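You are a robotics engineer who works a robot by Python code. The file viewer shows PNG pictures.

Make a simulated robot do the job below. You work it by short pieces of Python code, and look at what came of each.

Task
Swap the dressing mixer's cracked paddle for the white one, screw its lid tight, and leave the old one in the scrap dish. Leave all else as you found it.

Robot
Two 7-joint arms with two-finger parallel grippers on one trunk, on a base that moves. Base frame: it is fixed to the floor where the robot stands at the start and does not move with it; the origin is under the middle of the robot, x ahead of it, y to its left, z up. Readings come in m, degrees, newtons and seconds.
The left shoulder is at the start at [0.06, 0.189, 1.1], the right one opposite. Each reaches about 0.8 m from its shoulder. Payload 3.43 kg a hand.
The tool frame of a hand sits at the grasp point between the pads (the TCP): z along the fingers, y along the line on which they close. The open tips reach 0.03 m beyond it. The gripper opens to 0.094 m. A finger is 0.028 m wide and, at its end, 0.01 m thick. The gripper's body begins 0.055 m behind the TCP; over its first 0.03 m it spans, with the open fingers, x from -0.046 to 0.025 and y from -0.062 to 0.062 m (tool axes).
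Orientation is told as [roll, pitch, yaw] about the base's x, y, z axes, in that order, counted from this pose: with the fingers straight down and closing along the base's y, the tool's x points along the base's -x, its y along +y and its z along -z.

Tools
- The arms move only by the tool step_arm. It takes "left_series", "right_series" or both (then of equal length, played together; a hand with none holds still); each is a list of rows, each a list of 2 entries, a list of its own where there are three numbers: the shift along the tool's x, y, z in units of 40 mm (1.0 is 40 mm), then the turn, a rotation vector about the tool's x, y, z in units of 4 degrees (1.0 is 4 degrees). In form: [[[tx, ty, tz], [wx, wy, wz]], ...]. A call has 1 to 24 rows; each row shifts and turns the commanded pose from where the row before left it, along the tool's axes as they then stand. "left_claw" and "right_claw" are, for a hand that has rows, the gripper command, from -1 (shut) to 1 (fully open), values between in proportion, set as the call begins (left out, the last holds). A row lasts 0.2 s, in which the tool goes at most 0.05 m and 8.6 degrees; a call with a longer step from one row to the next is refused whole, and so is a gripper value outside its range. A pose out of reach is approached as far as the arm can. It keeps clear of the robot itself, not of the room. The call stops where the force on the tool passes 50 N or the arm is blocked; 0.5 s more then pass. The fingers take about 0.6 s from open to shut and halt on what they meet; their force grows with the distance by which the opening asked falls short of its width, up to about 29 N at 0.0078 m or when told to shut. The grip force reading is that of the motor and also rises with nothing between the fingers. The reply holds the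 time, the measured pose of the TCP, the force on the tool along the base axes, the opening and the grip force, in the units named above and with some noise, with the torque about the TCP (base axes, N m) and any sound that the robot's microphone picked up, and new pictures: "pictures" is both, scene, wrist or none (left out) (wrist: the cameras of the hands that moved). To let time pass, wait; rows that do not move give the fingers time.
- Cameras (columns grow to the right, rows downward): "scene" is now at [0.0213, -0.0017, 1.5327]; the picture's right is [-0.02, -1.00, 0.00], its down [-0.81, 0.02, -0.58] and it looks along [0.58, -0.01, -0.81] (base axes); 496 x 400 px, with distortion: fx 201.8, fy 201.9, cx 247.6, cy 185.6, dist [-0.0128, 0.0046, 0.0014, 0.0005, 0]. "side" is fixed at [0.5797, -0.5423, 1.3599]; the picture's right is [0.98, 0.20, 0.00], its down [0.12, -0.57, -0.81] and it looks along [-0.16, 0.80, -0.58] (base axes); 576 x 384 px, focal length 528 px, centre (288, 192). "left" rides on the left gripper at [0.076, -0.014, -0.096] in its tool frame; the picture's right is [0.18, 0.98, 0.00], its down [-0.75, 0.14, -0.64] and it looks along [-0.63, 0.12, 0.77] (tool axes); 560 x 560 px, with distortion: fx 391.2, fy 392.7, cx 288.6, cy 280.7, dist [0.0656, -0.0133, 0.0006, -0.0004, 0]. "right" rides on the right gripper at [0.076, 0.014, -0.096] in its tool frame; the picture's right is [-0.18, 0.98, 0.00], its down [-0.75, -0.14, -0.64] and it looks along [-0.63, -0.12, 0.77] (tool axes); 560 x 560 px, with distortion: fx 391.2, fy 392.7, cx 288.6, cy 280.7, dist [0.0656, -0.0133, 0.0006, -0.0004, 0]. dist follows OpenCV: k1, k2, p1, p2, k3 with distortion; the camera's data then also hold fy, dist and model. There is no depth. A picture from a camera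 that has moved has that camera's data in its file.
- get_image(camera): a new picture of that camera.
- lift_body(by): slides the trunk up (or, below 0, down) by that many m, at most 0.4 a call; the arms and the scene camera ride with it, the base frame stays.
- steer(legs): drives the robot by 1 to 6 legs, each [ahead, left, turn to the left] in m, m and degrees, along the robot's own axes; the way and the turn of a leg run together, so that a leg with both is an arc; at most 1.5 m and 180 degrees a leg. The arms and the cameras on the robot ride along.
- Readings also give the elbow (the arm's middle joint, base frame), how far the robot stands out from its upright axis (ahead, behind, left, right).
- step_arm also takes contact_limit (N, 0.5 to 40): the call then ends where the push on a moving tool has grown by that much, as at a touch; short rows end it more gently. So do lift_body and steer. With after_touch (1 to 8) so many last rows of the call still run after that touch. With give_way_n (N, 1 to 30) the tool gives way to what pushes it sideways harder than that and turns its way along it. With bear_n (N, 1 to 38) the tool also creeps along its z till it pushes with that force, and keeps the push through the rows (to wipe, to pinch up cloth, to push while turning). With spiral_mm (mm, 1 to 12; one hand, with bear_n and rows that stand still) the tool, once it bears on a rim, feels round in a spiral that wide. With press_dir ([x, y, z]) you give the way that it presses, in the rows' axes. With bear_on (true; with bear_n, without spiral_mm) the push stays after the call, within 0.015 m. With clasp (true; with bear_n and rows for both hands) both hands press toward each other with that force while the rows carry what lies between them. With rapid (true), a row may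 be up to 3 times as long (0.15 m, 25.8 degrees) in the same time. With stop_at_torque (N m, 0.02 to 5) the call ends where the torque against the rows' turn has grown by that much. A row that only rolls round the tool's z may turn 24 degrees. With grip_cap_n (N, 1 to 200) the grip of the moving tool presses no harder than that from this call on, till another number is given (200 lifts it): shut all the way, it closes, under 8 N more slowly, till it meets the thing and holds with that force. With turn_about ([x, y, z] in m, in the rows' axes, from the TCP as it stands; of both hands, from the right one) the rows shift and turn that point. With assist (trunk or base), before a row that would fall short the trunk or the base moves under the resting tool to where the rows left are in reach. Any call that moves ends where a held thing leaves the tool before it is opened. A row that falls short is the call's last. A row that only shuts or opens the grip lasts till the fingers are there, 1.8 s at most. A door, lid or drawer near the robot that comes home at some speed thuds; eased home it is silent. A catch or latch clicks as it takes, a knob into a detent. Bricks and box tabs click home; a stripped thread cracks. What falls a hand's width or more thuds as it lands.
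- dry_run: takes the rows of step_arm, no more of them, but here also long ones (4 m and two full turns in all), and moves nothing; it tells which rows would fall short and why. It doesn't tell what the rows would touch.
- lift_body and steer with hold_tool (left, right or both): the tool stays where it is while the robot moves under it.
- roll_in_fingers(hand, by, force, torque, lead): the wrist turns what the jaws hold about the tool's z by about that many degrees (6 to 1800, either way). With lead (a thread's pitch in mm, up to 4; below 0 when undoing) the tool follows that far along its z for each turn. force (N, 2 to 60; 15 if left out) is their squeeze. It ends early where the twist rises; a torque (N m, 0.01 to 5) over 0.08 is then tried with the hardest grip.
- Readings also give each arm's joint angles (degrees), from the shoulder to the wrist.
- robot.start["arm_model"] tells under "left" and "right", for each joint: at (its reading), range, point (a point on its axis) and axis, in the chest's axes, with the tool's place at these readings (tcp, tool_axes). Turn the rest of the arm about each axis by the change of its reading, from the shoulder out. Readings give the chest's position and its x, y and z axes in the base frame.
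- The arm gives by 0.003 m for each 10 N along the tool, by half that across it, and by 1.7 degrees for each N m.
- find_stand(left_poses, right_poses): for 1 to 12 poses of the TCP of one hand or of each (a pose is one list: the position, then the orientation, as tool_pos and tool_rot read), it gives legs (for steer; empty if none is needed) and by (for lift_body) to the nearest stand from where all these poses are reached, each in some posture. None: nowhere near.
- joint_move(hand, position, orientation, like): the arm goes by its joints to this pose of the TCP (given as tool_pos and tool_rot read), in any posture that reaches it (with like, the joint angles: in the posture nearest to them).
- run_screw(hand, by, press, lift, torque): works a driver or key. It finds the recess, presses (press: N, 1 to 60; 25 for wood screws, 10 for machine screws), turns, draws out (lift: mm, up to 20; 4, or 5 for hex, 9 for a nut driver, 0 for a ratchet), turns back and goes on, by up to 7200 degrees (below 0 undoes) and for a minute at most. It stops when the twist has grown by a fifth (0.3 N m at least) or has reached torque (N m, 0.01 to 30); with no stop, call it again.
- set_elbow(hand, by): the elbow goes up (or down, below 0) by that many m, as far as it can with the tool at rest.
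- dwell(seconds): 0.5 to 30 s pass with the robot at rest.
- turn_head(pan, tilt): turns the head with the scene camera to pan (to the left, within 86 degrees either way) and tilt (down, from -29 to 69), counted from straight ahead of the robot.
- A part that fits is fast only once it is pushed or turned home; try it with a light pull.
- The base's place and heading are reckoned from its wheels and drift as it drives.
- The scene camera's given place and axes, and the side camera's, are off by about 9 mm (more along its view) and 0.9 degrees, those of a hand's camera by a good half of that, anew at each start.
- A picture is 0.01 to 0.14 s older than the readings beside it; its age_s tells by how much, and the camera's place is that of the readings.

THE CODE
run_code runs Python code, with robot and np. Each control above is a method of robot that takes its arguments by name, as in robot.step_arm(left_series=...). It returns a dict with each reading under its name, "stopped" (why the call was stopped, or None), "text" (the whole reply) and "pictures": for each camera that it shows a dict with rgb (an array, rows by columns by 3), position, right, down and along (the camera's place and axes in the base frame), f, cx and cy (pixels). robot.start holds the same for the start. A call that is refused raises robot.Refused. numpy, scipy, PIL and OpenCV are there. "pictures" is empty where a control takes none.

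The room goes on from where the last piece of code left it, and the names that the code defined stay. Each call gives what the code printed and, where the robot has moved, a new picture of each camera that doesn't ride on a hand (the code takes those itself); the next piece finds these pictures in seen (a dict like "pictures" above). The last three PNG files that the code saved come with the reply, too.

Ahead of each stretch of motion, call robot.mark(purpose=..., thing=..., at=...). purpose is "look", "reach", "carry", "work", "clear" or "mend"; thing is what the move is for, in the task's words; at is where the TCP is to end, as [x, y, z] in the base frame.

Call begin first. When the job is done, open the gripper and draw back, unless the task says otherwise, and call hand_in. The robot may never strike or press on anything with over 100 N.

Request:
begin()

```text
The code runs in /workdir/runs/start0.
t: 0.0
left_tool_pos: [0.371, 0.1824, 1.0789]
left_tool_rot: [0.0, 0.1, 0.0]
left_ft_force: [0.0, -0.3, -0.1]
left_moment: [-0.03, 0.01, 0.0]
left_opening: 0.0941
left_grasp_force: 0.1
left_joint angles: [-1.3, 5.4, 1.9, 117.8, 0.0, 55.0, 1.3]
left_elbow: [0.1308, 0.1864, 1.41]
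right_tool_pos: [0.3193, -0.1444, 1.041]
right_tool_rot: [0.1, 0.0, -0.1]
right_ft_force: [-0.3, 0.5, -0.1]
right_moment: [0.0, -0.01, 0.0]
right_opening: 0.0941
right_grasp_force: 0.1
right_joint angles: [-9.9, -11.1, 23.9, 119.5, 0.0, 47.7, 9.9]
right_elbow: [0.0965, -0.182, 1.4036]
trunk travel left (down, up): [-0.672, 0.318]
robot x, y, heading: [-0.0012, 0.0011, 0.1]
stands out: [0.417, 0.23, 0.256, 0.265]
chest position: [0.0008, -0.0012, 1.0996]
chest axes: [[1.0, 0.0, -0.0007], [0.0, 1.0, -0.0001], [0.0007, 0.0001, 1.0]]
head pan, tilt: [-1.3, 54.4]
at 0 s; pictures: scene, side
```

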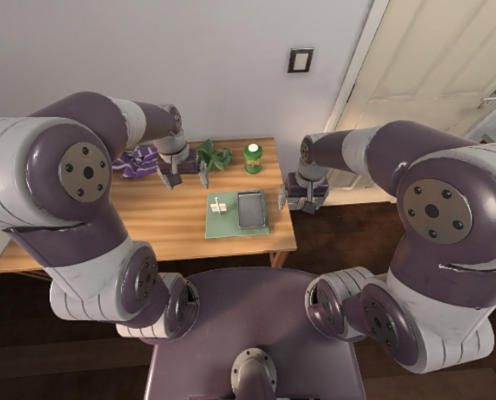

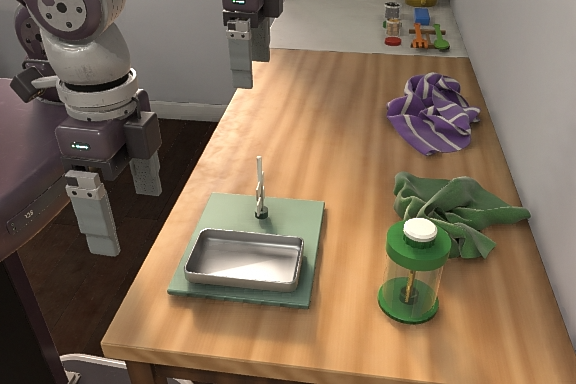

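```python
from PIL import Image
import cv2, json
print(robot.start.keys())
print(robot.start['arm_model'])
P={}
for c in ['scene','side','left','right']:
    r=robot.get_image(camera=c)
    P[c]=r['pictures'][c]
    print(c,{k:v for k,v in P[c].items() if k!='rgb'})
def save(p,name,box=None,s=1):
    im=Image.fromarray(p['rgb'] if isinstance(p,dict) else p)
    if box: im=im.crop(box)
    im=im.resize((int(im.width*s),int(im.height*s)),Image.LANCZOS)
    im.save(name)
save(P['side'],'a.png',(150,130,470,340),4)
save(P['scene'],'b.png',(180,125,300,255),8)
Image.fromarray(np.hstack([P['left']['rgb'],P['right']['rgb']])).save('c.png')
```

```text
dict_keys(['stopped', 'text', 't', 'left_tool_pos', 'left_tool_rot', 'left_ft_force', 'left_moment', 'left_opening', 'left_grasp_force', 'left_joint angles', 'left_elbow', 'right_tool_pos', 'right_tool_rot', 'right_ft_force', 'right_moment', 'right_opening', 'right_grasp_force', 'right_joint angles', 'right_elbow', 'trunk travel left (down, up)', 'robot x, y, heading', 'stands out', 'chest position', 'chest axes', 'head pan, tilt', 'pictures', 'arm_model'])
{'left': {'at': [-1.28, 5.35, 1.89, 117.75, -0.01, 55.01, 1.28], 'range': [[-129.0, 129.0], [-18.0, 155.0], [-26.0, 95.0], [2.0, 147.0], [-164.0, 164.0], [-115.0, 55.0], [-172.0, 172.0]], 'point': [[0.0593, 0.1888, -0.0995], [0.0592, 0.1888, 0.0005], [0.0739, 0.1884, 0.1585], [0.1282, 0.1872, 0.3117], [0.219, 0.1851, 0.2905], [0.3697, 0.1818, 0.1852], [0.3697, 0.1818, 0.1152]], 'axis': [[-0.0007, -0.0001, 1.0], [0.0224, 0.9997, 0.0001], [0.0224, 0.9997, 0.0001], [0.0224, 0.9997, 0.0001], [-0.8194, 0.0183, 0.5729], [0.0225, 0.9997, 0.0002], [-0.0007, -0.0002, 1.0]], 'slides': [False, False, False, False, False, False, False], 'tcp': [0.3698, 0.1818, -0.0198], 'tool_axes': [[-1.0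, 0.0001, -0.0007], [0.0001, 1.0, 0.0002], [0.0007, 0.0002, -1.0]]}, 'right': {'at': [-9.88, -11.06, 23.92, 119.47, -0.01, 47.67, 9.88], 'range': [[-129.0, 129.0], [-18.0, 155.0], [-26.0, 95.0], [2.0, 147.0], [-164.0, 164.0], [-115.0, 55.0], [-172.0, 172.0]], 'point': [[0.0593, -0.1889, -0.0996], [0.0592, -0.1889, 0.0004], [0.0291, -0.1941, 0.1562], [0.0971, -0.1823, 0.3033], [0.1832, -0.1673, 0.2707], [0.3172, -0.1439, 0.147], [0.3173, -0.1439, 0.077]], 'axis': [[0.0007, 0.0001, -1.0], [-0.1716, 0.9852, -0.0001], [-0.1716, 0.9852, -0.0001], [-0.1716, 0.9852, -0.0001], [0.7288, 0.1269, -0.6729], [-0.1717, 0.9851, -0.0001], [0.0007, 0.0, -1.0]], 'slides': [False, False, False, False, False, False, False], 'tcp': [0.3174, -0.1439, -0.058], 'tool_axes': [[-1.0, -0.0001, -0.0007], [-0.0001, 1.0, 0.0], [0.0007, 0.0, -1.0]]}}
scene {'position': array([ 0.0213, -0.0017,  1.5327]), 'right': array([-2.220e-02, -9.998e-01,  1.000e-04]), 'down': array([-0.813,  0.018, -0.582]), 'along': array([ 0.5818, -0.013 , -0.8132]), 'f': 201.8, 'cx': 247.6, 'cy': 185.6, 'fy': 201.9, 'dist': array([-0.0128,  0.0046,  0.0014,  0.0005,  0.    ]), 'model': 'radial', 'age_s': 0.11}
side {'position': array([ 0.5797, -0.5423,  1.3599]), 'right': array([0.98  , 0.1991, 0.    ]), 'down': array([ 0.1155, -0.5685, -0.8145]), 'along': array([-0.1622,  0.7982, -0.5802]), 'f': 527.5, 'cx': 288.0, 'cy': 192.0, 'age_s': 0.118}
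left {'position': array([0.2961, 0.167 , 1.1771]), 'right': array([-0.1831,  0.9831,  0.0012]), 'down': array([0.7549, 0.1398, 0.6407]), 'along': array([ 0.6298,  0.1183, -0.7678]), 'f': 391.2, 'cx': 288.6, 'cy': 280.7, 'fy': 392.7, 'dist': array([ 0.0656, -0.0133,  0.0006, -0.0004,  0.    ]), 'model': 'radial', 'age_s': 0.119}
right {'position': array([ 0.2415, -0.1303,  1.1389]), 'right': array([ 0.184 ,  0.9829, -0.0014]), 'down': array([ 0.7538, -0.1402,  0.6419]), 'along': array([ 0.6308, -0.1193, -0.7668]), 'f': 391.2, 'cx': 288.6, 'cy': 280.7, 'fy': 392.7, 'dist': array([ 0.0656, -0.0133,  0.0006, -0.0004,  0.    ]), 'model': 'radial', 'age_s': 0.111}
at 0 s; pictures: a.png, b.png, c.png
```

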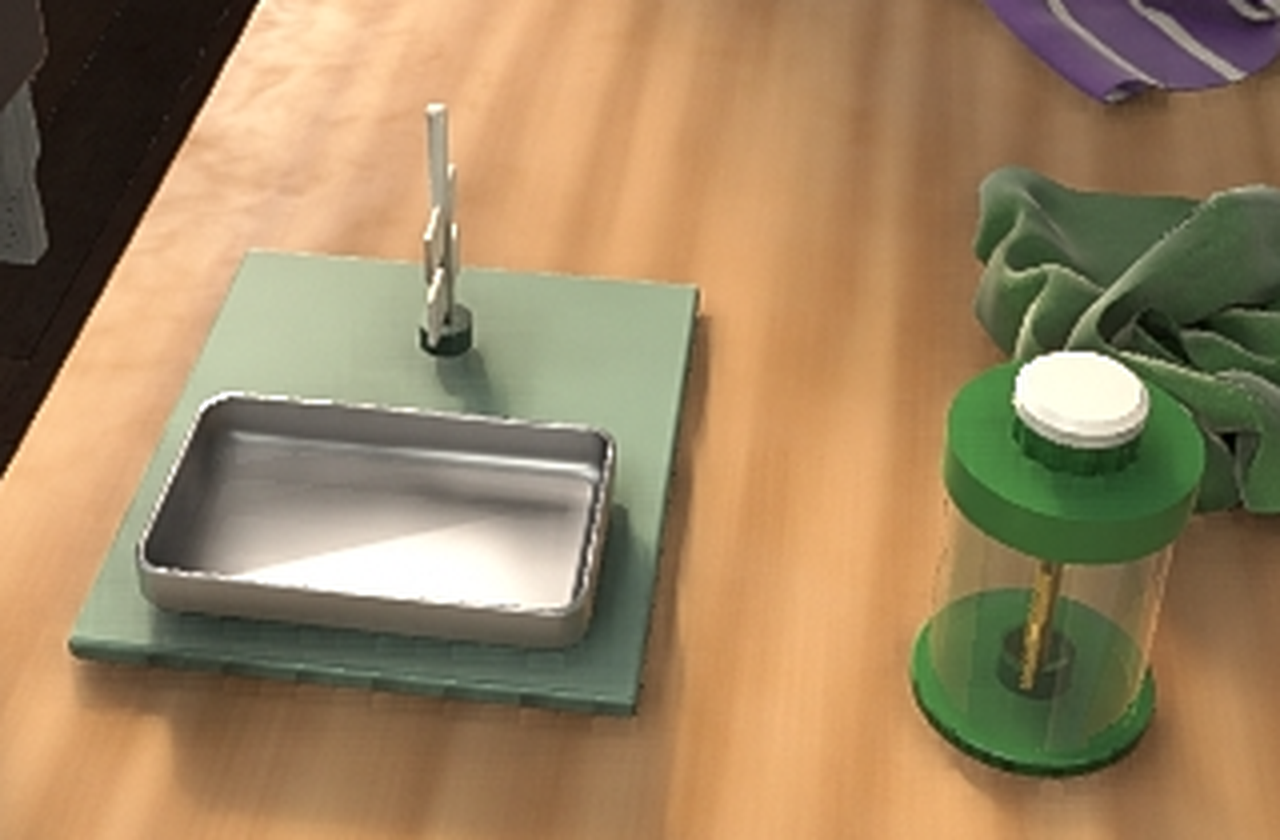

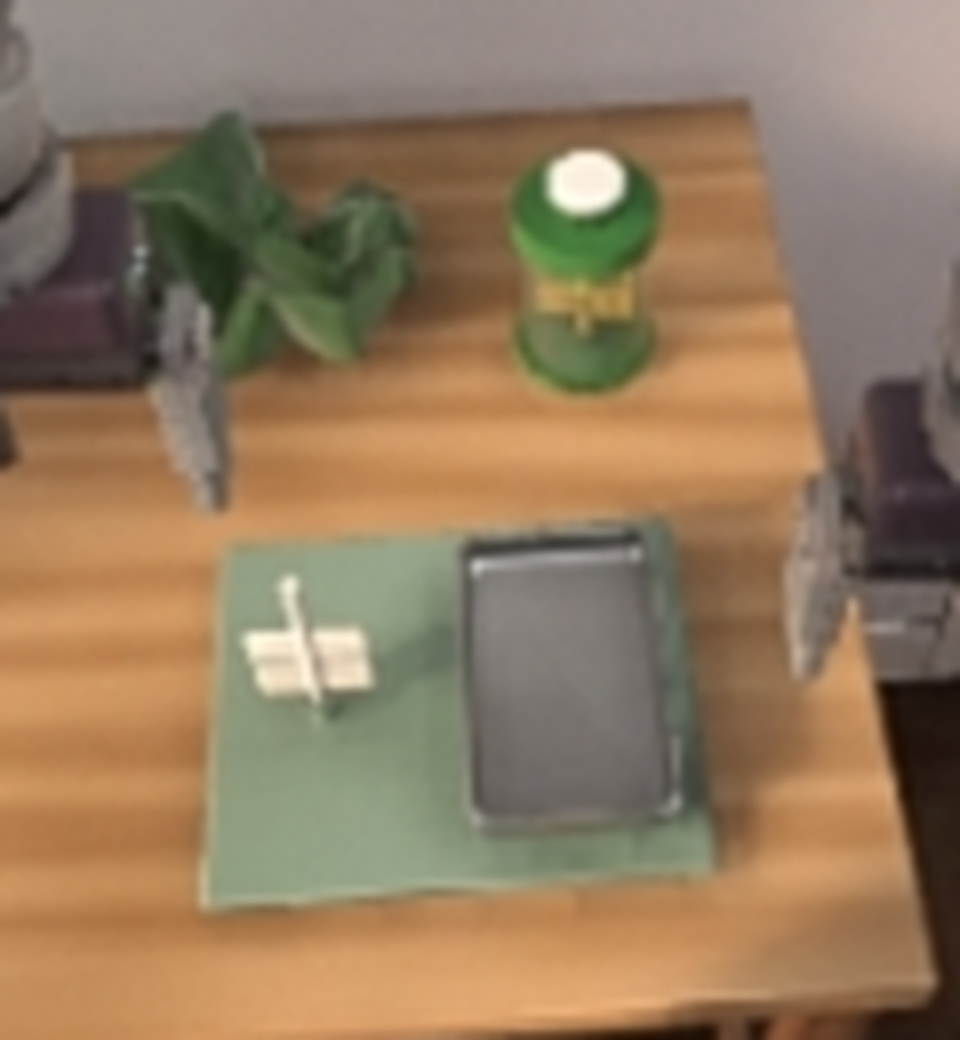

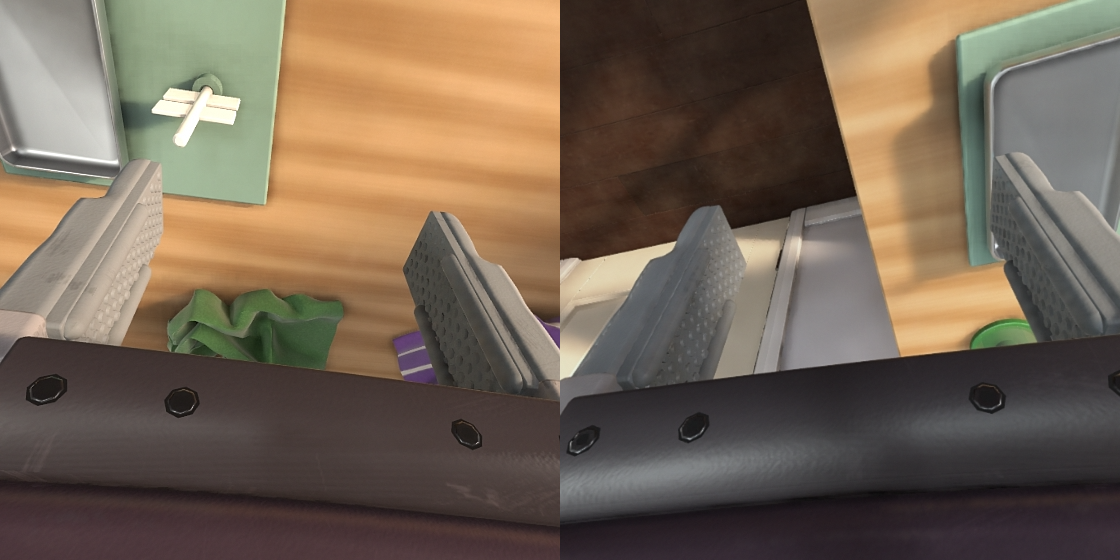

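```python
from scipy.spatial.transform import Rotation as Rot
from PIL import ImageDraw
def ray(p,u,v):
    fy=p.get('fy',p['f'])
    K=np.array([[p['f'],0,p['cx']],[0,fy,p['cy']],[0,0,1.]])
    if 'dist' in p:
        x,y=cv2.undistortPoints(np.array([[[u,v]]],float),K,np.array(p['dist'],float))[0,0]
    else: x,y=(u-p['cx'])/p['f'],(v-p['cy'])/fy
    d=np.array(p['along'])+x*np.array(p['right'])+y*np.array(p['down'])
    return np.array(p['position']),d/np.linalg.norm(d)
def proj(p,X):
    X=np.atleast_2d(np.array(X,float))-p['position']
    c=np.stack([X@p['right'],X@p['down'],X@p['along']],1)
    fy=p.get('fy',p['f'])
    K=np.array([[p['f'],0,p['cx']],[0,fy,p['cy']],[0,0,1.]])
    uv,_=cv2.projectPoints(c,np.zeros(3),np.zeros(3),K,np.array(p.get('dist',np.zeros(5)),float))
    return uv[:,0]
def tri(*obs):
    A=np.zeros((3,3));b=np.zeros(3);R=[]
    for p,u,v in obs:
        o,d=ray(p,u,v);M=np.eye(3)-np.outer(d,d);A+=M;b+=M@o;R.append((M,o))
    X=np.linalg.solve(A,b)
    return X.round(4),[round(float(np.linalg.norm(M@(X-o))),4) for M,o in R]
def onz(p,u,v,z):
    o,d=ray(p,u,v);return (o+d*(z-o[2])/d[2]).round(4)
def zoom(p,name,box,s,step=10,pts=None):
    rgb=p['rgb'] if isinstance(p,dict) else p
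    im=Image.fromarray(rgb).crop(box);im=im.resize((int(im.width*s),int(im.height*s)),Image.BICUBIC)
    d=ImageDraw.Draw(im)
    for u in range((box[0]//step+1)*step,box[2],step):
        x=(u-box[0]+.5)*s;d.line([x,0,x,8],fill=(255,0,255));d.text((x+2,8),str(u),fill=(255,0,255))
    for v in range((box[1]//step+1)*step,box[3],step):
        y=(v-box[1]+.5)*s;d.line([0,y,8,y],fill=(255,0,255));d.text((10,y-5),str(v),fill=(255,0,255))
    if pts is not None:
        for u,v in pts:
            x=(u-box[0]+.5)*s;y=(v-box[1]+.5)*s;d.ellipse([x-1.2,y-1.2,x+1.2,y+1.2],fill=(255,0,0))
    if name: im.save(name)
    return im
def avg(c,n=8):
    ps=[robot.get_image(camera=c)['pictures'][c] for i in range(n)]
    p=dict(ps[-1]);p['rgb']=np.mean([q['rgb'].astype(float) for q in ps],0).round().astype(np.uint8);return p
P0={c:avg(c,6) for c in ['scene','side','left','right']}
zoom(P0['side'],'a.png',(360,205,470,335),8)
zoom(P0['scene'],'b.png',(232,135,278,182),20,5)
zoom(P0['left'],'c.png',(130,55,270,165),8)
```

```text
at 0 s; pictures: a.png, b.png, c.png
```

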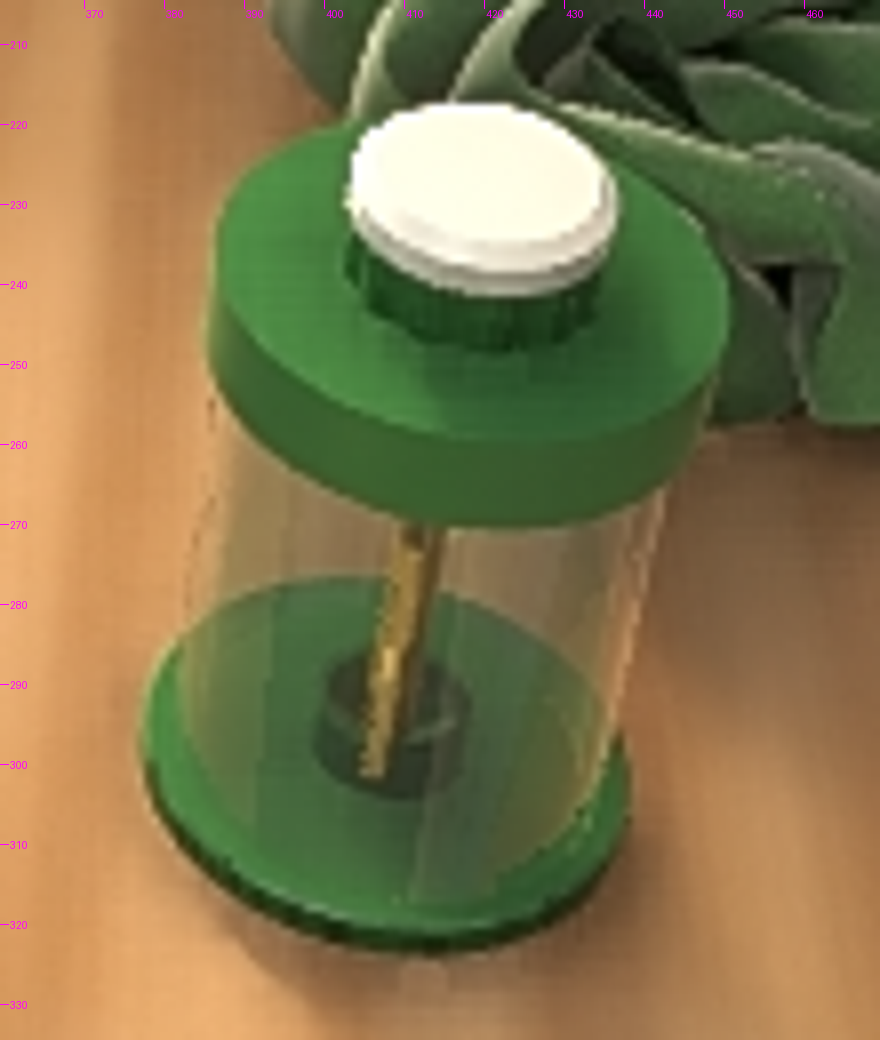

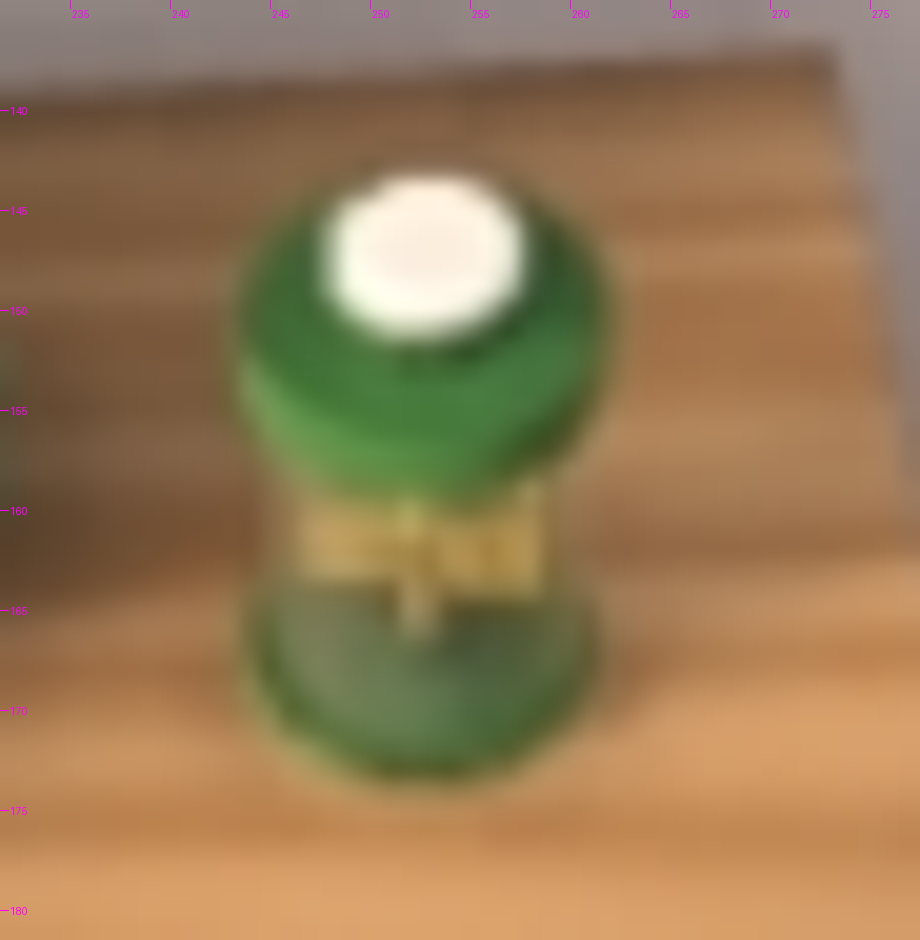

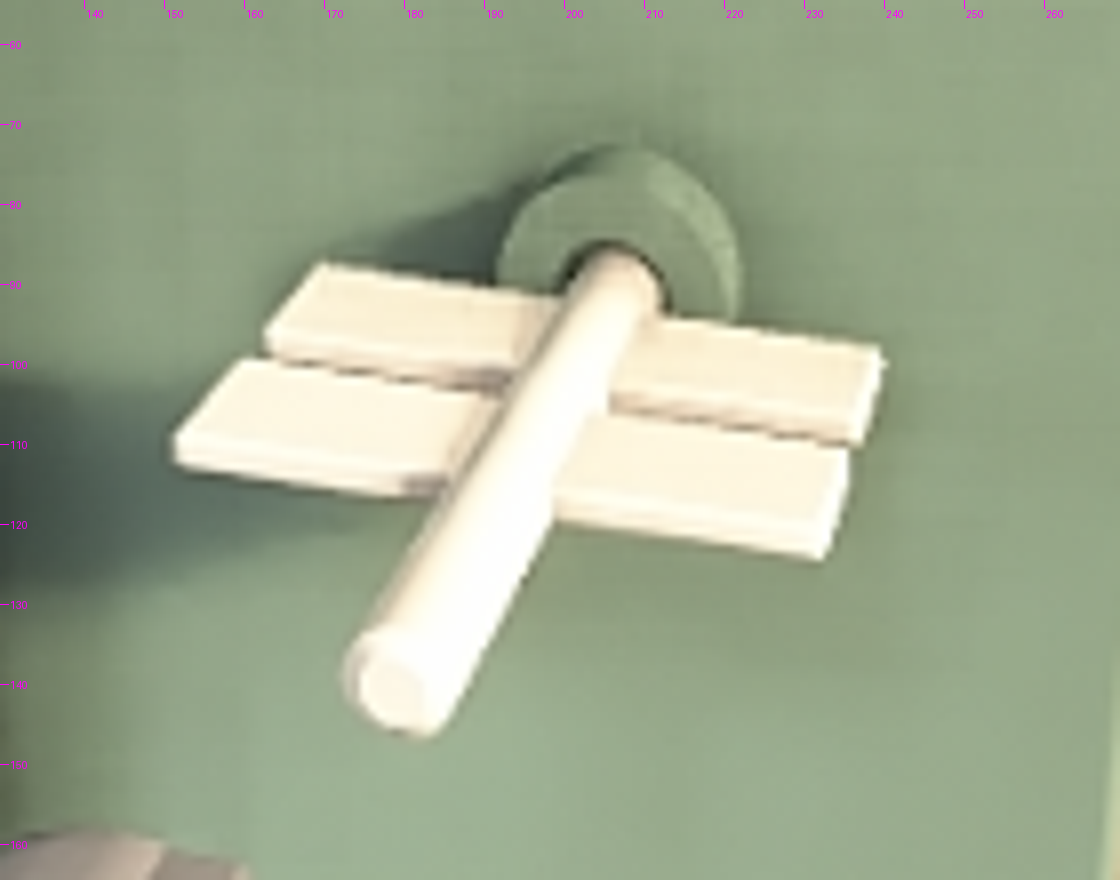

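```python
zoom(P0['side'],'a.png',(155,145,340,320),6)
zoom(P0['scene'],'b.png',(198,182,302,256),11,5)
a=zoom(P0['left'],None,(0,0,300,220),3,20);b=zoom(P0['right'],None,(370,0,560,360),3,20)
im=Image.new('RGB',(a.width+b.width,max(a.height,b.height)));im.paste(a,(0,0));im.paste(b,(a.width,0));im.save('c.png')
```

```text
at 0 s; pictures: a.png, b.png, c.png
```

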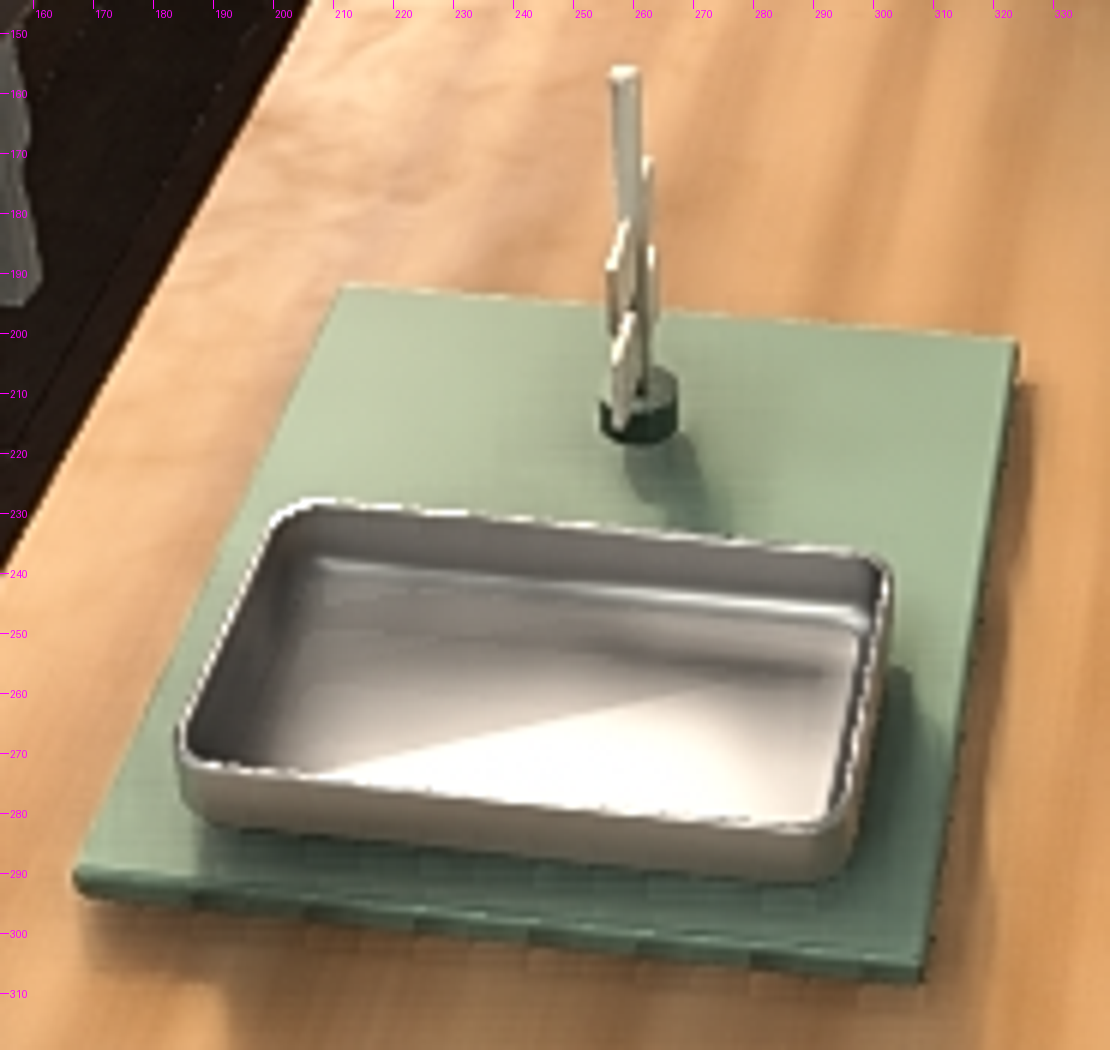

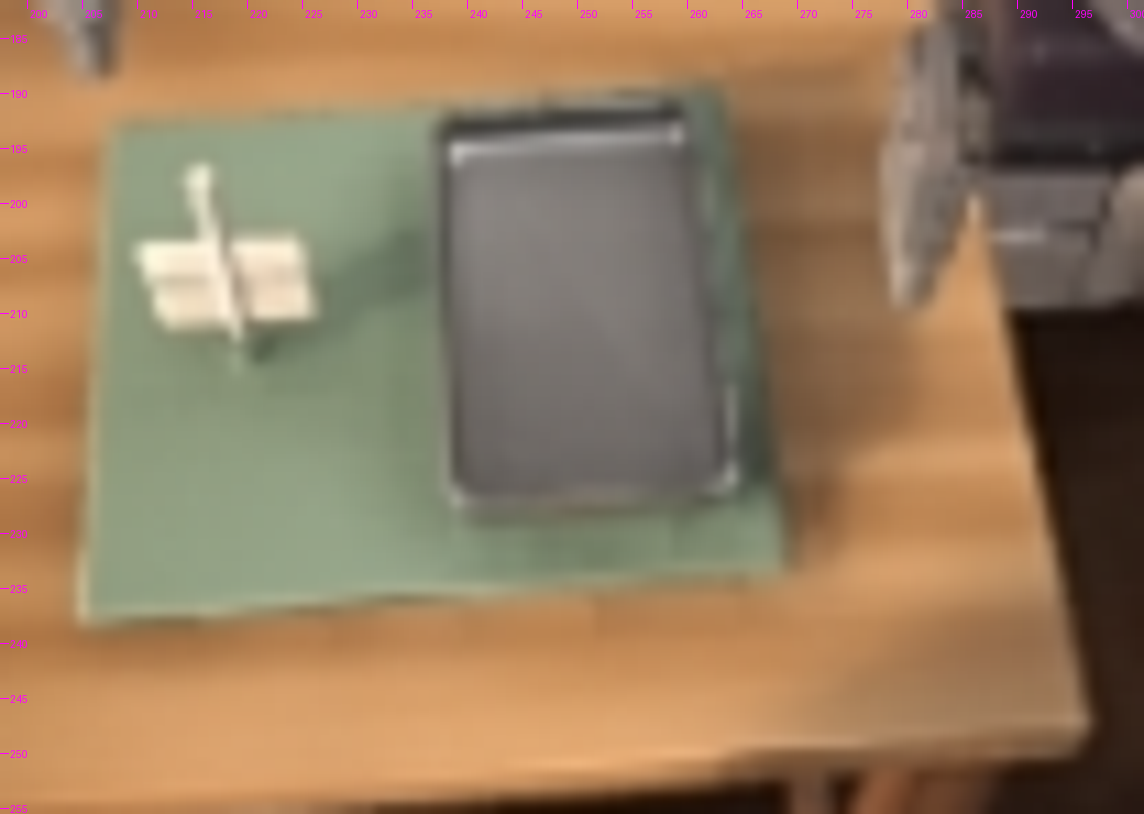

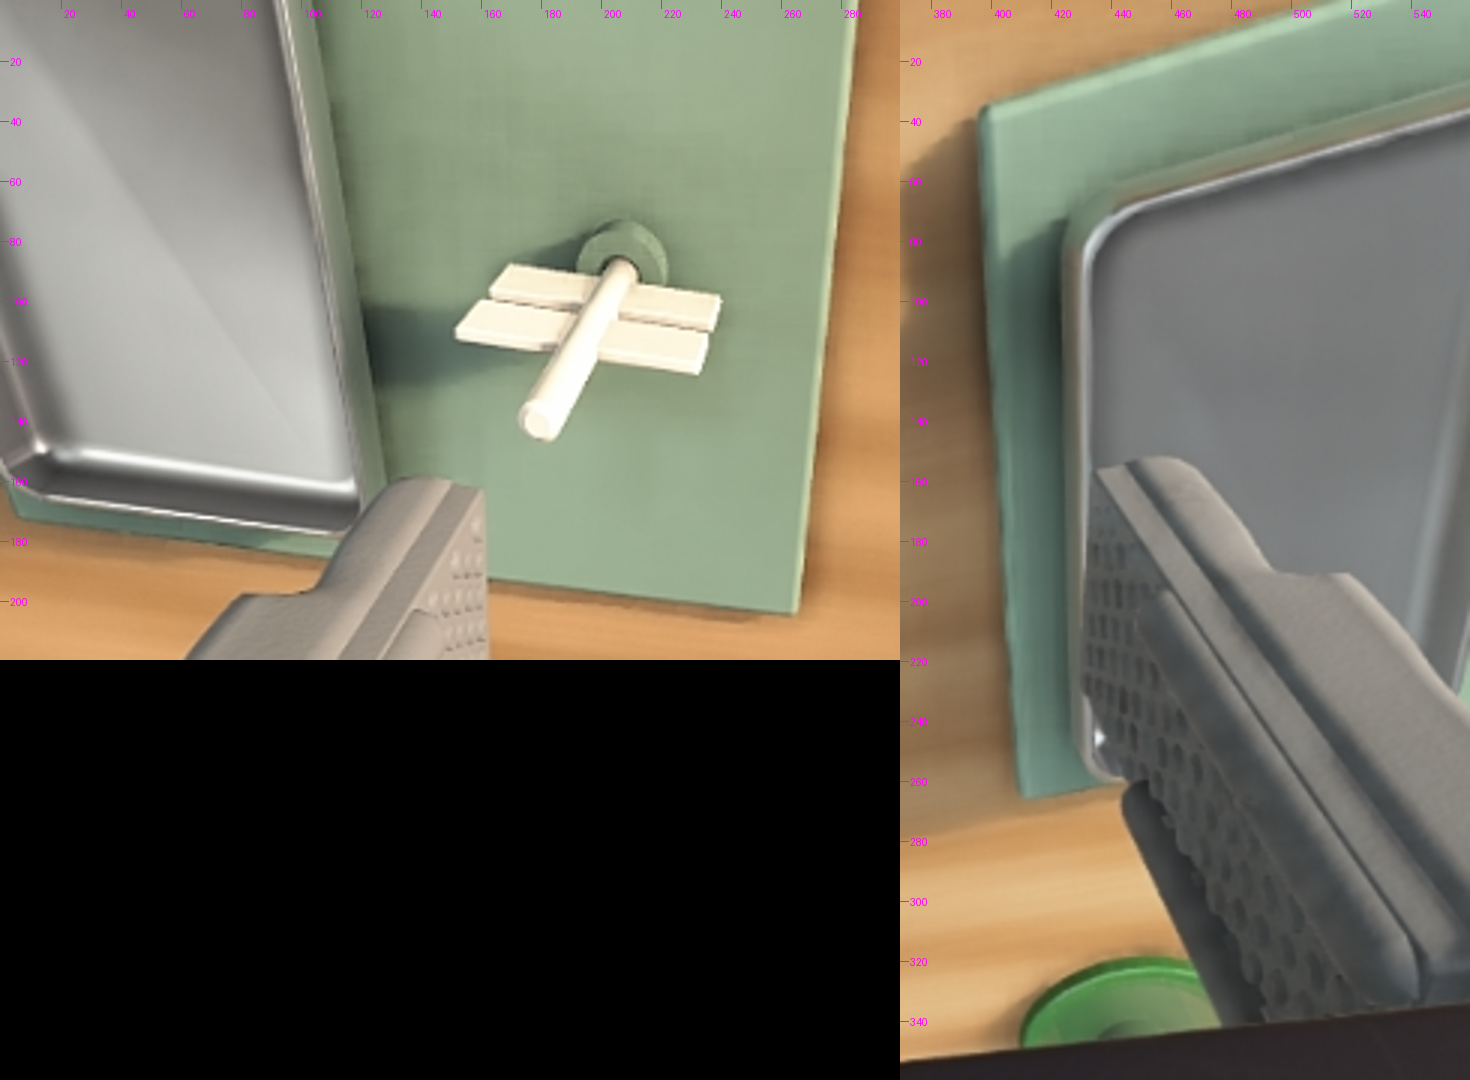

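```python
from scipy.optimize import least_squares
for c in P0: P0[c]['cam']=c
CAMS=['scene','side','left','right']
SIG={'scene':(0.006,0.6),'side':(0.006,0.6),'left':(0.003,0.33),'right':(0.003,0.33)}
CAL={c:np.zeros(6) for c in CAMS}
def cor(p,cal=None):
    e=(cal or CAL)[p['cam']]
    M=np.stack([p['right'],p['down'],p['along']],1)
    U,_,Vt=np.linalg.svd(M);M=U@Vt
    q=dict(p);q['position']=np.array(p['position'])+M@e[:3]
    M2=M@Rot.from_rotvec(np.radians(e[3:])).as_matrix()
    q['right'],q['down'],q['along']=M2.T
    return q
OBS=[]
def ob(n,p,u,v,s=0.6): OBS.append((n,p,u,v,s))
S,C,L,R_=P0['side'],P0['scene'],P0['left'],P0['right']
ob('A',S,211,191.7);ob('A',C,204.7,238.2,.4)
ob('B',S,324,201.2);ob('B',C,207.3,192.7,.4);ob('B',L,265,204)
ob('C',S,308,305.3);ob('C',C,263,189.3,.4);ob('C',R_,411,265,1);ob('C',L,6,171.5,1.5)
ob('D',S,167,289.5);ob('D',C,269,233.3,.4);ob('D',R_,397.5,36,1)
ob('T',S,101.5,343.5,1);ob('T',C,296.6,247,.5)
ob('ptop',S,258.5,156.5);ob('ptop',C,215.5,197.5,.4);ob('ptop',L,179.3,140)
ob('sock',S,261,209.5);ob('sock',L,206,91)
ob('knob',S,419.7,226.3);ob('knob',C,252.7,146.7,.4)
ob('base',S,407.5,298);ob('base',C,252.6,166.3,.6)
def bundle(extra=None):
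    names=sorted(set(o[0] for o in OBS))
    X0=[tri(*[(cor(p),u,v) for n,p,u,v,s in OBS if n==m])[0] for m in names]
    x0=np.concatenate([np.concatenate([CAL[c] for c in CAMS]),np.ravel(X0)])
    def un(x): return {c:x[6*i:6*i+6] for i,c in enumerate(CAMS)},dict(zip(names,x[24:].reshape(-1,3)))
    def f(x):
        cal,X=un(x);r=[]
        for n,p,u,v,s in OBS: r+=list((proj(cor(p,cal),X[n])[0]-[u,v])/s)
        for c in CAMS: r+=list(cal[c][:3]/SIG[c][0])+list(cal[c][3:]/SIG[c][1])
        r+=[(X[a][2]-X['A'][2])/0.0005 for a in 'BCD']
        r+=list((X['knob']-X['base'])[:2]/0.001)
        if extra: r+=list(extra(cal,X))
        return np.array(r)
    s=least_squares(f,x0,x_scale=0.01)
    cal,X=un(s.x);CAL.update(cal)
    print('cost',s.cost)
    for c in CAMS: print(c,cal[c].round(4))
    for n in names: print(n,X[n].round(4))
    return X
X=bundle()
```

```text
cost 4.962205430476043
scene [-0.0053  0.     -0.0054 -0.2057 -0.9582 -0.0504]
side [-0.0029 -0.0029  0.0009  0.0995 -0.3958  0.1461]
left [-0.001  -0.0014  0.     -0.0198 -0.0623 -0.0982]
right [-1.000e-04  1.600e-03  2.100e-03 -6.950e-02 -1.907e-01  1.645e-01]
A [0.2892 0.1662 0.8303]
B [0.4867 0.1776 0.8303]
C [ 0.5002 -0.0581  0.8302]
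D [ 0.304  -0.0692  0.8303]
T [ 0.2545 -0.165   0.8211]
base [ 0.6302 -0.0171  0.8281]
knob [ 0.6298 -0.0169  0.9531]
ptop [0.3918 0.1181 0.9438]
sock [0.3915 0.1179 0.8429]
at 0 s; pictures: none, as the robot has not moved
```

```python
def circ(c,r,z,n=60):
    t=np.linspace(0,2*np.pi,n,endpoint=False);return np.stack([c[0]+r*np.cos(t),c[1]+r*np.sin(t),np.full(n,z)],1)
J=np.array([0.630,-0.017])
cs=[(0.0425,0.822),(0.0425,0.828),(0.041,0.931),(0.041,0.913),(0.021,0.948),(0.02,0.931),(0.013,0.828),(0.013,0.838)]
pts=np.vstack([circ(J,r,z) for r,z in cs])
zoom(S,'a.png',(360,205,470,335),8,pts=proj(cor(S),pts))
zoom(C,'b.png',(232,135,278,182),20,5,pts=proj(cor(C),pts))
zoom(R_,'c.png',(390,290,500,360),8,pts=proj(cor(R_),pts))
for nm,(u,v),z in [('dish',(201,227),.852),('dish',(304,237),.852),('dish',(296,283),.852),('dish',(181,271),.852)]:
    print(nm,onz(cor(S),u,v,z))
for u,v in [(237,192),(260,190.5),(264.7,226),(238,227.7)]: print(onz(cor(C),u,v,.852))
print('cloth',[onz(cor(S),u,v,.825) for u,v in [(394,205),(400,220),(450,257),(485,258),(497,240),(530,215),(400,180)]])
print('cloth',[onz(cor(C),u,v,.83) for u,v in [(232,155),(224,170),(208,171),(197,148),(209,140),(230,163)]])
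print('table',[onz(cor(C),u,v,.821) for u,v in [(273.3,137),(200,142),(296.6,247)]])
print('blades',[onz(cor(L),u,v,z) for u,v,z in [(151,110.5,.903),(232.5,123,.903)]])
```

```text
dish [0.3157 0.0457 0.852 ]
dish [0.4743 0.0533 0.852 ]
dish [ 0.4808 -0.0425  0.852 ]
dish [ 0.3207 -0.0512  0.852 ]
[0.474  0.0504 0.852 ]
[ 0.4794 -0.0436  0.852 ]
[ 0.3234 -0.0533  0.852 ]
[0.3185 0.0439 0.852 ]
cloth [array([0.6035, 0.1971, 0.825 ]), array([0.6149, 0.1576, 0.825 ]), array([0.691 , 0.0822, 0.825 ]), array([0.7419, 0.0902, 0.825 ]), array([0.7639, 0.1365, 0.825 ]), array([0.8242, 0.2129, 0.825 ]), array([0.6109, 0.2757, 0.825 ])]
cloth [array([0.7034, 0.0801, 0.83  ]), array([0.6102, 0.1135, 0.83  ]), array([0.606 , 0.1862, 0.83  ]), array([0.7561, 0.2567, 0.83  ]), array([0.8129, 0.2024, 0.83  ]), array([0.6521, 0.0878, 0.83  ])]
table [array([ 0.837 , -0.1315,  0.821 ]), array([0.8092, 0.2502, 0.821 ]), array([ 0.2548, -0.1648,  0.821 ])]
blades [array([0.393 , 0.0917, 0.903 ]), array([0.3905, 0.1449, 0.903 ])]
at 0 s; pictures: a.png, b.png, c.png
```

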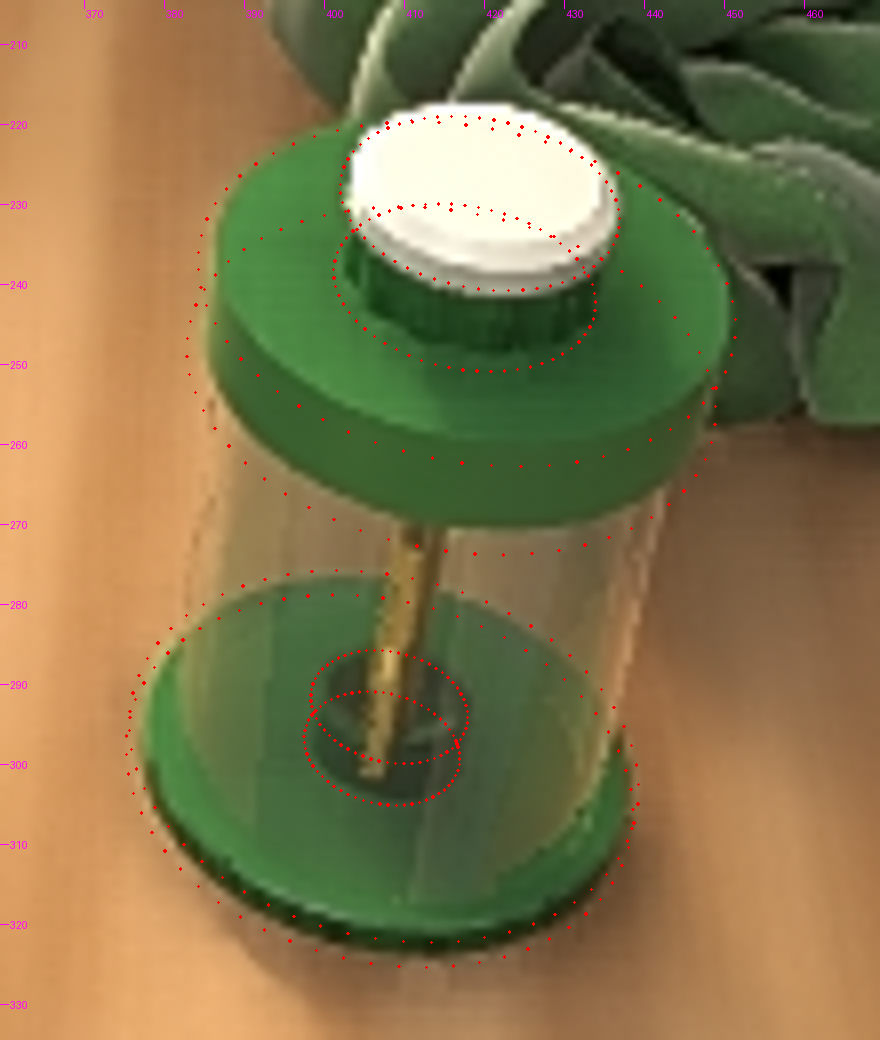

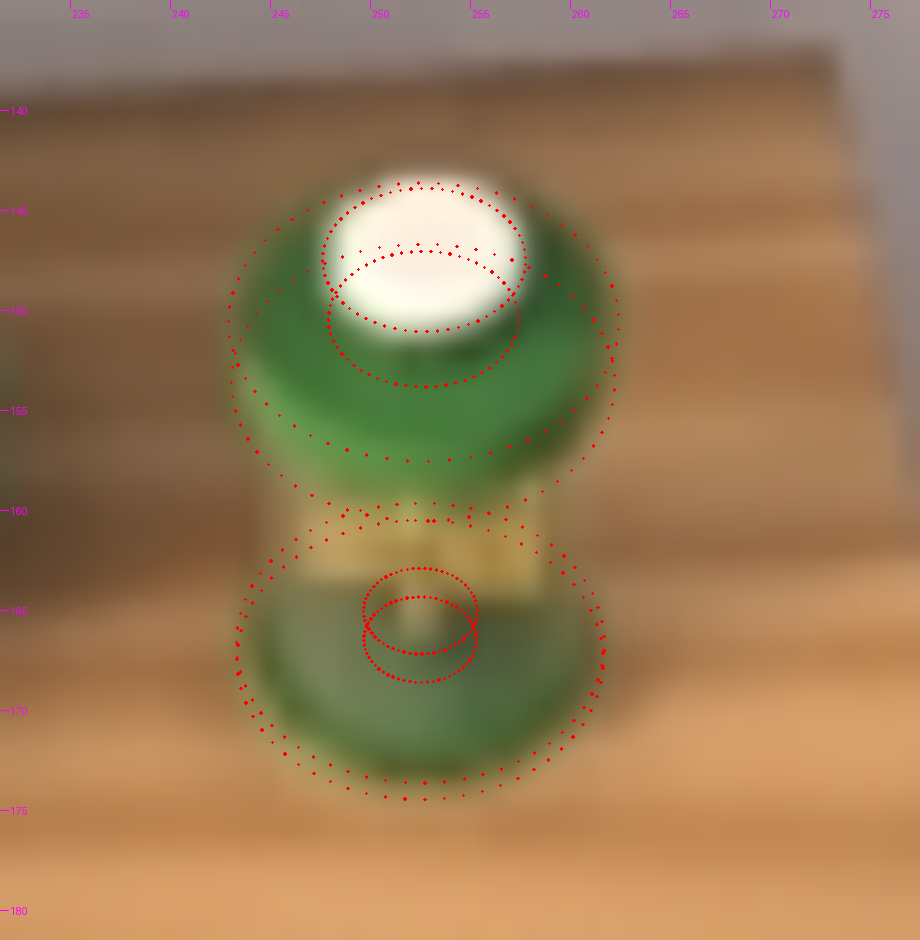

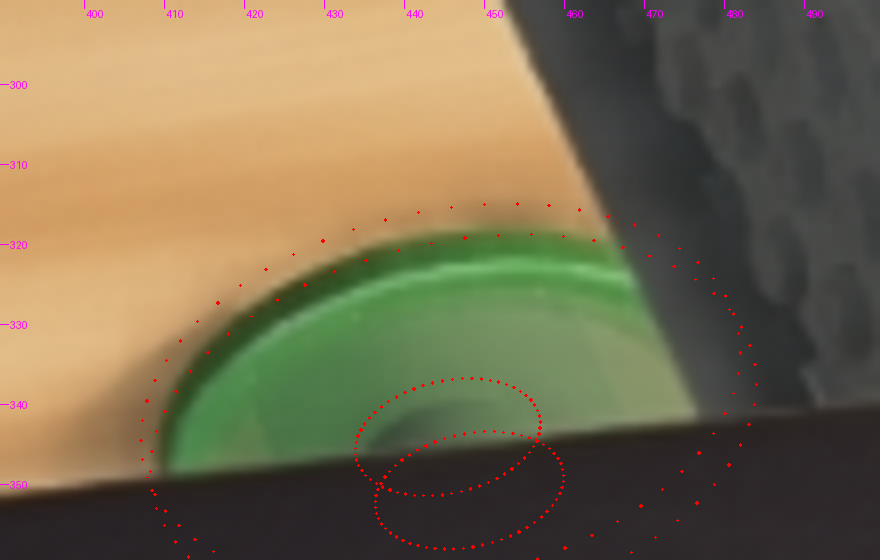

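```python
R0=np.diag([-1.,1,-1])
def Rof(rpy): return Rot.from_euler('xyz',rpy,degrees=True).as_matrix()@R0
def rpy(R): return Rot.from_matrix(R@R0.T).as_euler('xyz',degrees=True)
st=robot.start
pr=np.array(st['right_tool_pos']);Rr=Rof(st['right_tool_rot'])
tp=np.array([[0,0,0],[.076,.014,-.096]]+[[x,y,z] for x in(-.046,.025) for y in(-.062,.062) for z in (-.055,-.085)]+[[x,y,.03] for x in(-.014,.014) for y in(-.047,.047)])
zoom(S,'a.png',(0,0,200,270),4,20,pts=proj(cor(S),pr+tp@Rr.T))
AM=st['arm_model']
def fk(h,q,chest=np.array(st['chest position'])):
    m=AM[h];R=np.eye(3);t=np.zeros(3);pts=[]
    for i in range(7):
        p=np.array(m['point'][i]);a=np.array(m['axis'][i]);a=a/np.linalg.norm(a)
        pts.append(R@p+t+chest)
        Ri=Rot.from_rotvec(a*np.radians(q[i]-m['at'][i])).as_matrix()
        t=R@(p-Ri@p)+t;R=R@Ri
    return R@np.array(m['tcp'])+t+chest,R@np.array(m['tool_axes']).T,np.array(pts)
def ik(h,p,R,q0,chest=np.array(st['chest position'])):
    rg=np.array(AM[h]['range']);q0=np.clip(q0,rg[:,0]+.1,rg[:,1]-.1)
    def f(q):
        a,B,_=fk(h,q,chest);return np.r_[(a-p)*1000,np.degrees(Rot.from_matrix(B@R.T).as_rotvec())*3,(q-q0)*0.01]
    s=least_squares(f,q0,bounds=(rg[:,0],rg[:,1]));return s.x.round(1),round(float(np.linalg.norm(s.fun[:6])),2)
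def Rside(az,tilt):
    a,t=np.radians([az,tilt]);z=np.array([np.cos(a)*np.cos(t),np.sin(a)*np.cos(t),-np.sin(t)])
    x=np.array([np.cos(a)*np.sin(t),np.sin(a)*np.sin(t),np.cos(t)]);return np.stack([x,np.cross(z,x),z],1)
J=np.array([0.631,-0.017])
for az in (45,60,75,90):
    Rg=Rside(az,10);pg=np.r_[J,.872]-Rg[:,2]*.01
    for q0 in ([0,20,30,90,90,-60,90],[0,20,30,90,-90,-60,-90],[0,20,30,90,90,-60,-90],[0,20,30,90,-90,-60,90]):
        q,e=ik('right',pg,Rg,np.array(q0,float))
        if e<1: print(az,rpy(Rg).round(1),q,e,fk('right',q)[2][[3,5]].round(3).tolist())
for yaw in (-150,-90,0,90,150):
    print(yaw,ik('left',np.r_[J,.945],Rof([0,0,yaw]),np.array(AM['left']['at'])))
print(ik('left',np.r_[J,1.08],Rof([0,0,0]),np.array(AM['left']['at'])))
```

```text
45 [  -0.   80. -135.] [  -3.2   54.1   41.2   61.6  -47.3  -63.3 -162.9] 0.01 [[0.343, -0.174, 1.144], [0.481, -0.167, 0.909]]
45 [  -0.   80. -135.] [ -3.2  44.5  74.   25.4 126.7  55.   28.7] 0.02 [[0.294, -0.177, 1.107], [0.481, -0.167, 0.909]]
60 [   0.   80. -120.] [   1.3   62.9   32.5   53.6  -69.9  -66.9 -150.5] 0.0 [[0.356, -0.197, 1.123], [0.525, -0.201, 0.909]]
75 [   0.   80. -105.] [   3.5   77.2   18.    42.6  -88.3  -74.9 -137. ] 0.01 [[0.369, -0.209, 1.086], [0.576, -0.222, 0.91]]
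-150 (array([ -19.7,   67.5,  -12.3,   59.5,    0. ,   55. , -130.3]), 33.91)
-90 (array([-19.7,  67.5, -12.3,  59.5,   0. ,  55. , -70.3]), 33.91)
0 (array([-19.7,  67.5, -12.3,  59.5,   0. ,  55. ,  19.7]), 33.9)
90 (array([-19.7,  67.5, -12.3,  59.5,   0. ,  55. , 109.7]), 33.89)
150 (array([-19.7,  67.5, -12.3,  59.5,   0. ,  55. , 169.7]), 33.9)
(array([-19.7,  51.5, -12.3,  66.9,   0. ,  55. ,  19.7]), 61.88)
at 0 s; pictures: a.png
```

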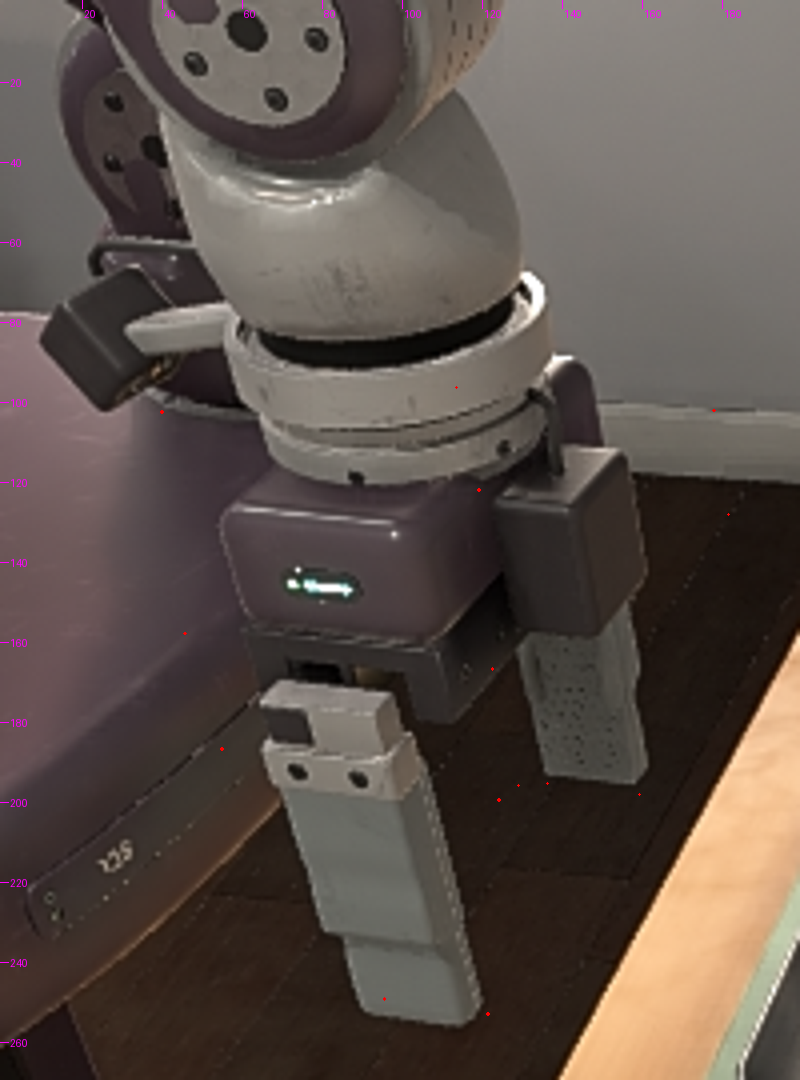

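```python
ch0=np.array(st['chest position'])
qL=np.array(AM['left']['at']);qR=np.array(AM['right']['at'])
for dx in (0,0.04):
  for dz in (0.05,0.1,0.15,0.2,0.25,0.3):
    ch=ch0+[dx,0,dz]
    a=[ik('left',np.r_[J,z],Rof([0,0,0]),qL,ch) for z in (.945,1.0,1.08)]
    b=[ik('left',np.array(p),Rof([0,0,0]),qL,ch)[1] for p in ([.392,.118,.95],[.392,.118,1.0],[.45,.28,.85])]
    c=[]
    for az,t in ((30,10),(45,10),(60,10),(45,20),(60,20)):
        Rg=Rside(az,t);pg=np.r_[J,.875]-Rg[:,2]*.01
        c.append(ik('right',pg,Rg,np.array([0,50,40,60,-50,-60,-160.]),ch)[1])
    print(dx,dz,[x[1] for x in a],a[2][0],b,c)
Rg=Rside(50,10);pg=np.r_[J,.875]-Rg[:,2]*.01
print(robot.find_stand(left_poses=[[*J,.945,0,0,0],[*J,1.08,0,0,0],[.392,.118,.95,0,0,0],[.392,.118,1.0,0,0,0]],right_poses=[[*pg,*rpy(Rg)]])['text'])
```

```text
0 0.05 [27.0, 34.7, 50.13] [-19.7  57.  -12.3  65.1   0.   55.   19.7] [0.0, 0.0, 0.0] [0.01, 0.0, 0.0, 0.0, 0.0]
0 0.1 [22.49, 27.59, 39.95] [-19.7  63.  -12.3  62.2   0.   55.   19.7] [0.0, 0.0, 0.0] [0.01, 0.0, 0.0, 0.0, 0.0]
0 0.15 [20.86, 22.82, 31.6] [-19.7  69.6 -12.3  58.2   0.   55.   19.7] [0.0, 0.0, 0.0] [0.01, 0.0, 0.01, 0.0, 0.01]
0 0.2 [22.95, 20.88, 25.38] [-19.7  76.7 -12.3  53.1   0.   55.   19.7] [0.0, 0.0, 0.0] [0.0, 0.01, 8.13, 0.0, 0.02]
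0 0.25 [30.19, 22.54, 21.67] [-19.7  84.4 -12.3  46.6   0.   55.   19.7] [0.01, 0.0, 0.0] [0.02, 10.43, 31.56, 0.02, 17.62]
0 0.3 [42.93, 29.17, 21.05] [-19.7  92.7 -12.3  38.6   0.   55.   19.7] [0.0, 0.01, 0.0] [25.73, 38.35, 57.21, 23.11, 42.89]
0.04 0.05 [12.07, 20.96, 38.01] [-21.1  52.2 -12.3  73.5   0.   55.   21.1] [0.0, 0.0, 0.0] [0.02, 0.0, 0.0, 0.0, 0.0]
0.04 0.1 [6.37, 12.77, 26.83] [-21.1  58.5 -12.3  70.7   0.   55.   21.1] [0.0, 0.0, 0.0] [0.02, 0.0, 0.0, 0.0, 0.0]
0.04 0.15 [3.32, 6.83, 17.44] [-21.1  65.2 -12.3  66.8   0.   55.   21.1] [0.01, 0.0, 0.01] [0.02, 0.0, 0.0, 0.0, 0.0]
0.04 0.2 [3.52, 3.5, 10.11] [-21.1  72.5 -12.3  61.8   0.   55.   21.1] [0.02, 0.01, 0.01] [0.02, 0.0, 0.01, 0.0, 0.01]
0.04 0.25 [8.03, 3.33, 5.16] [-21.1  80.2 -12.3  55.5   0.   55.   21.1] [0.01, 0.02, 0.01] [0.01, 0.01, 11.3, 0.01, 0.02]
0.04 0.3 [18.94, 7.34, 3.01] [-21.1  88.6 -12.2  47.8   0.   55.   21.1] [0.0, 0.01, 0.01] [6.67, 18.74, 37.24, 1.75, 21.51]
legs: [[0.6, -0.45, 0.0], [0.0, 0.0, 90.0]]
by: 0.1
at 0 s; pictures: scene, side
```

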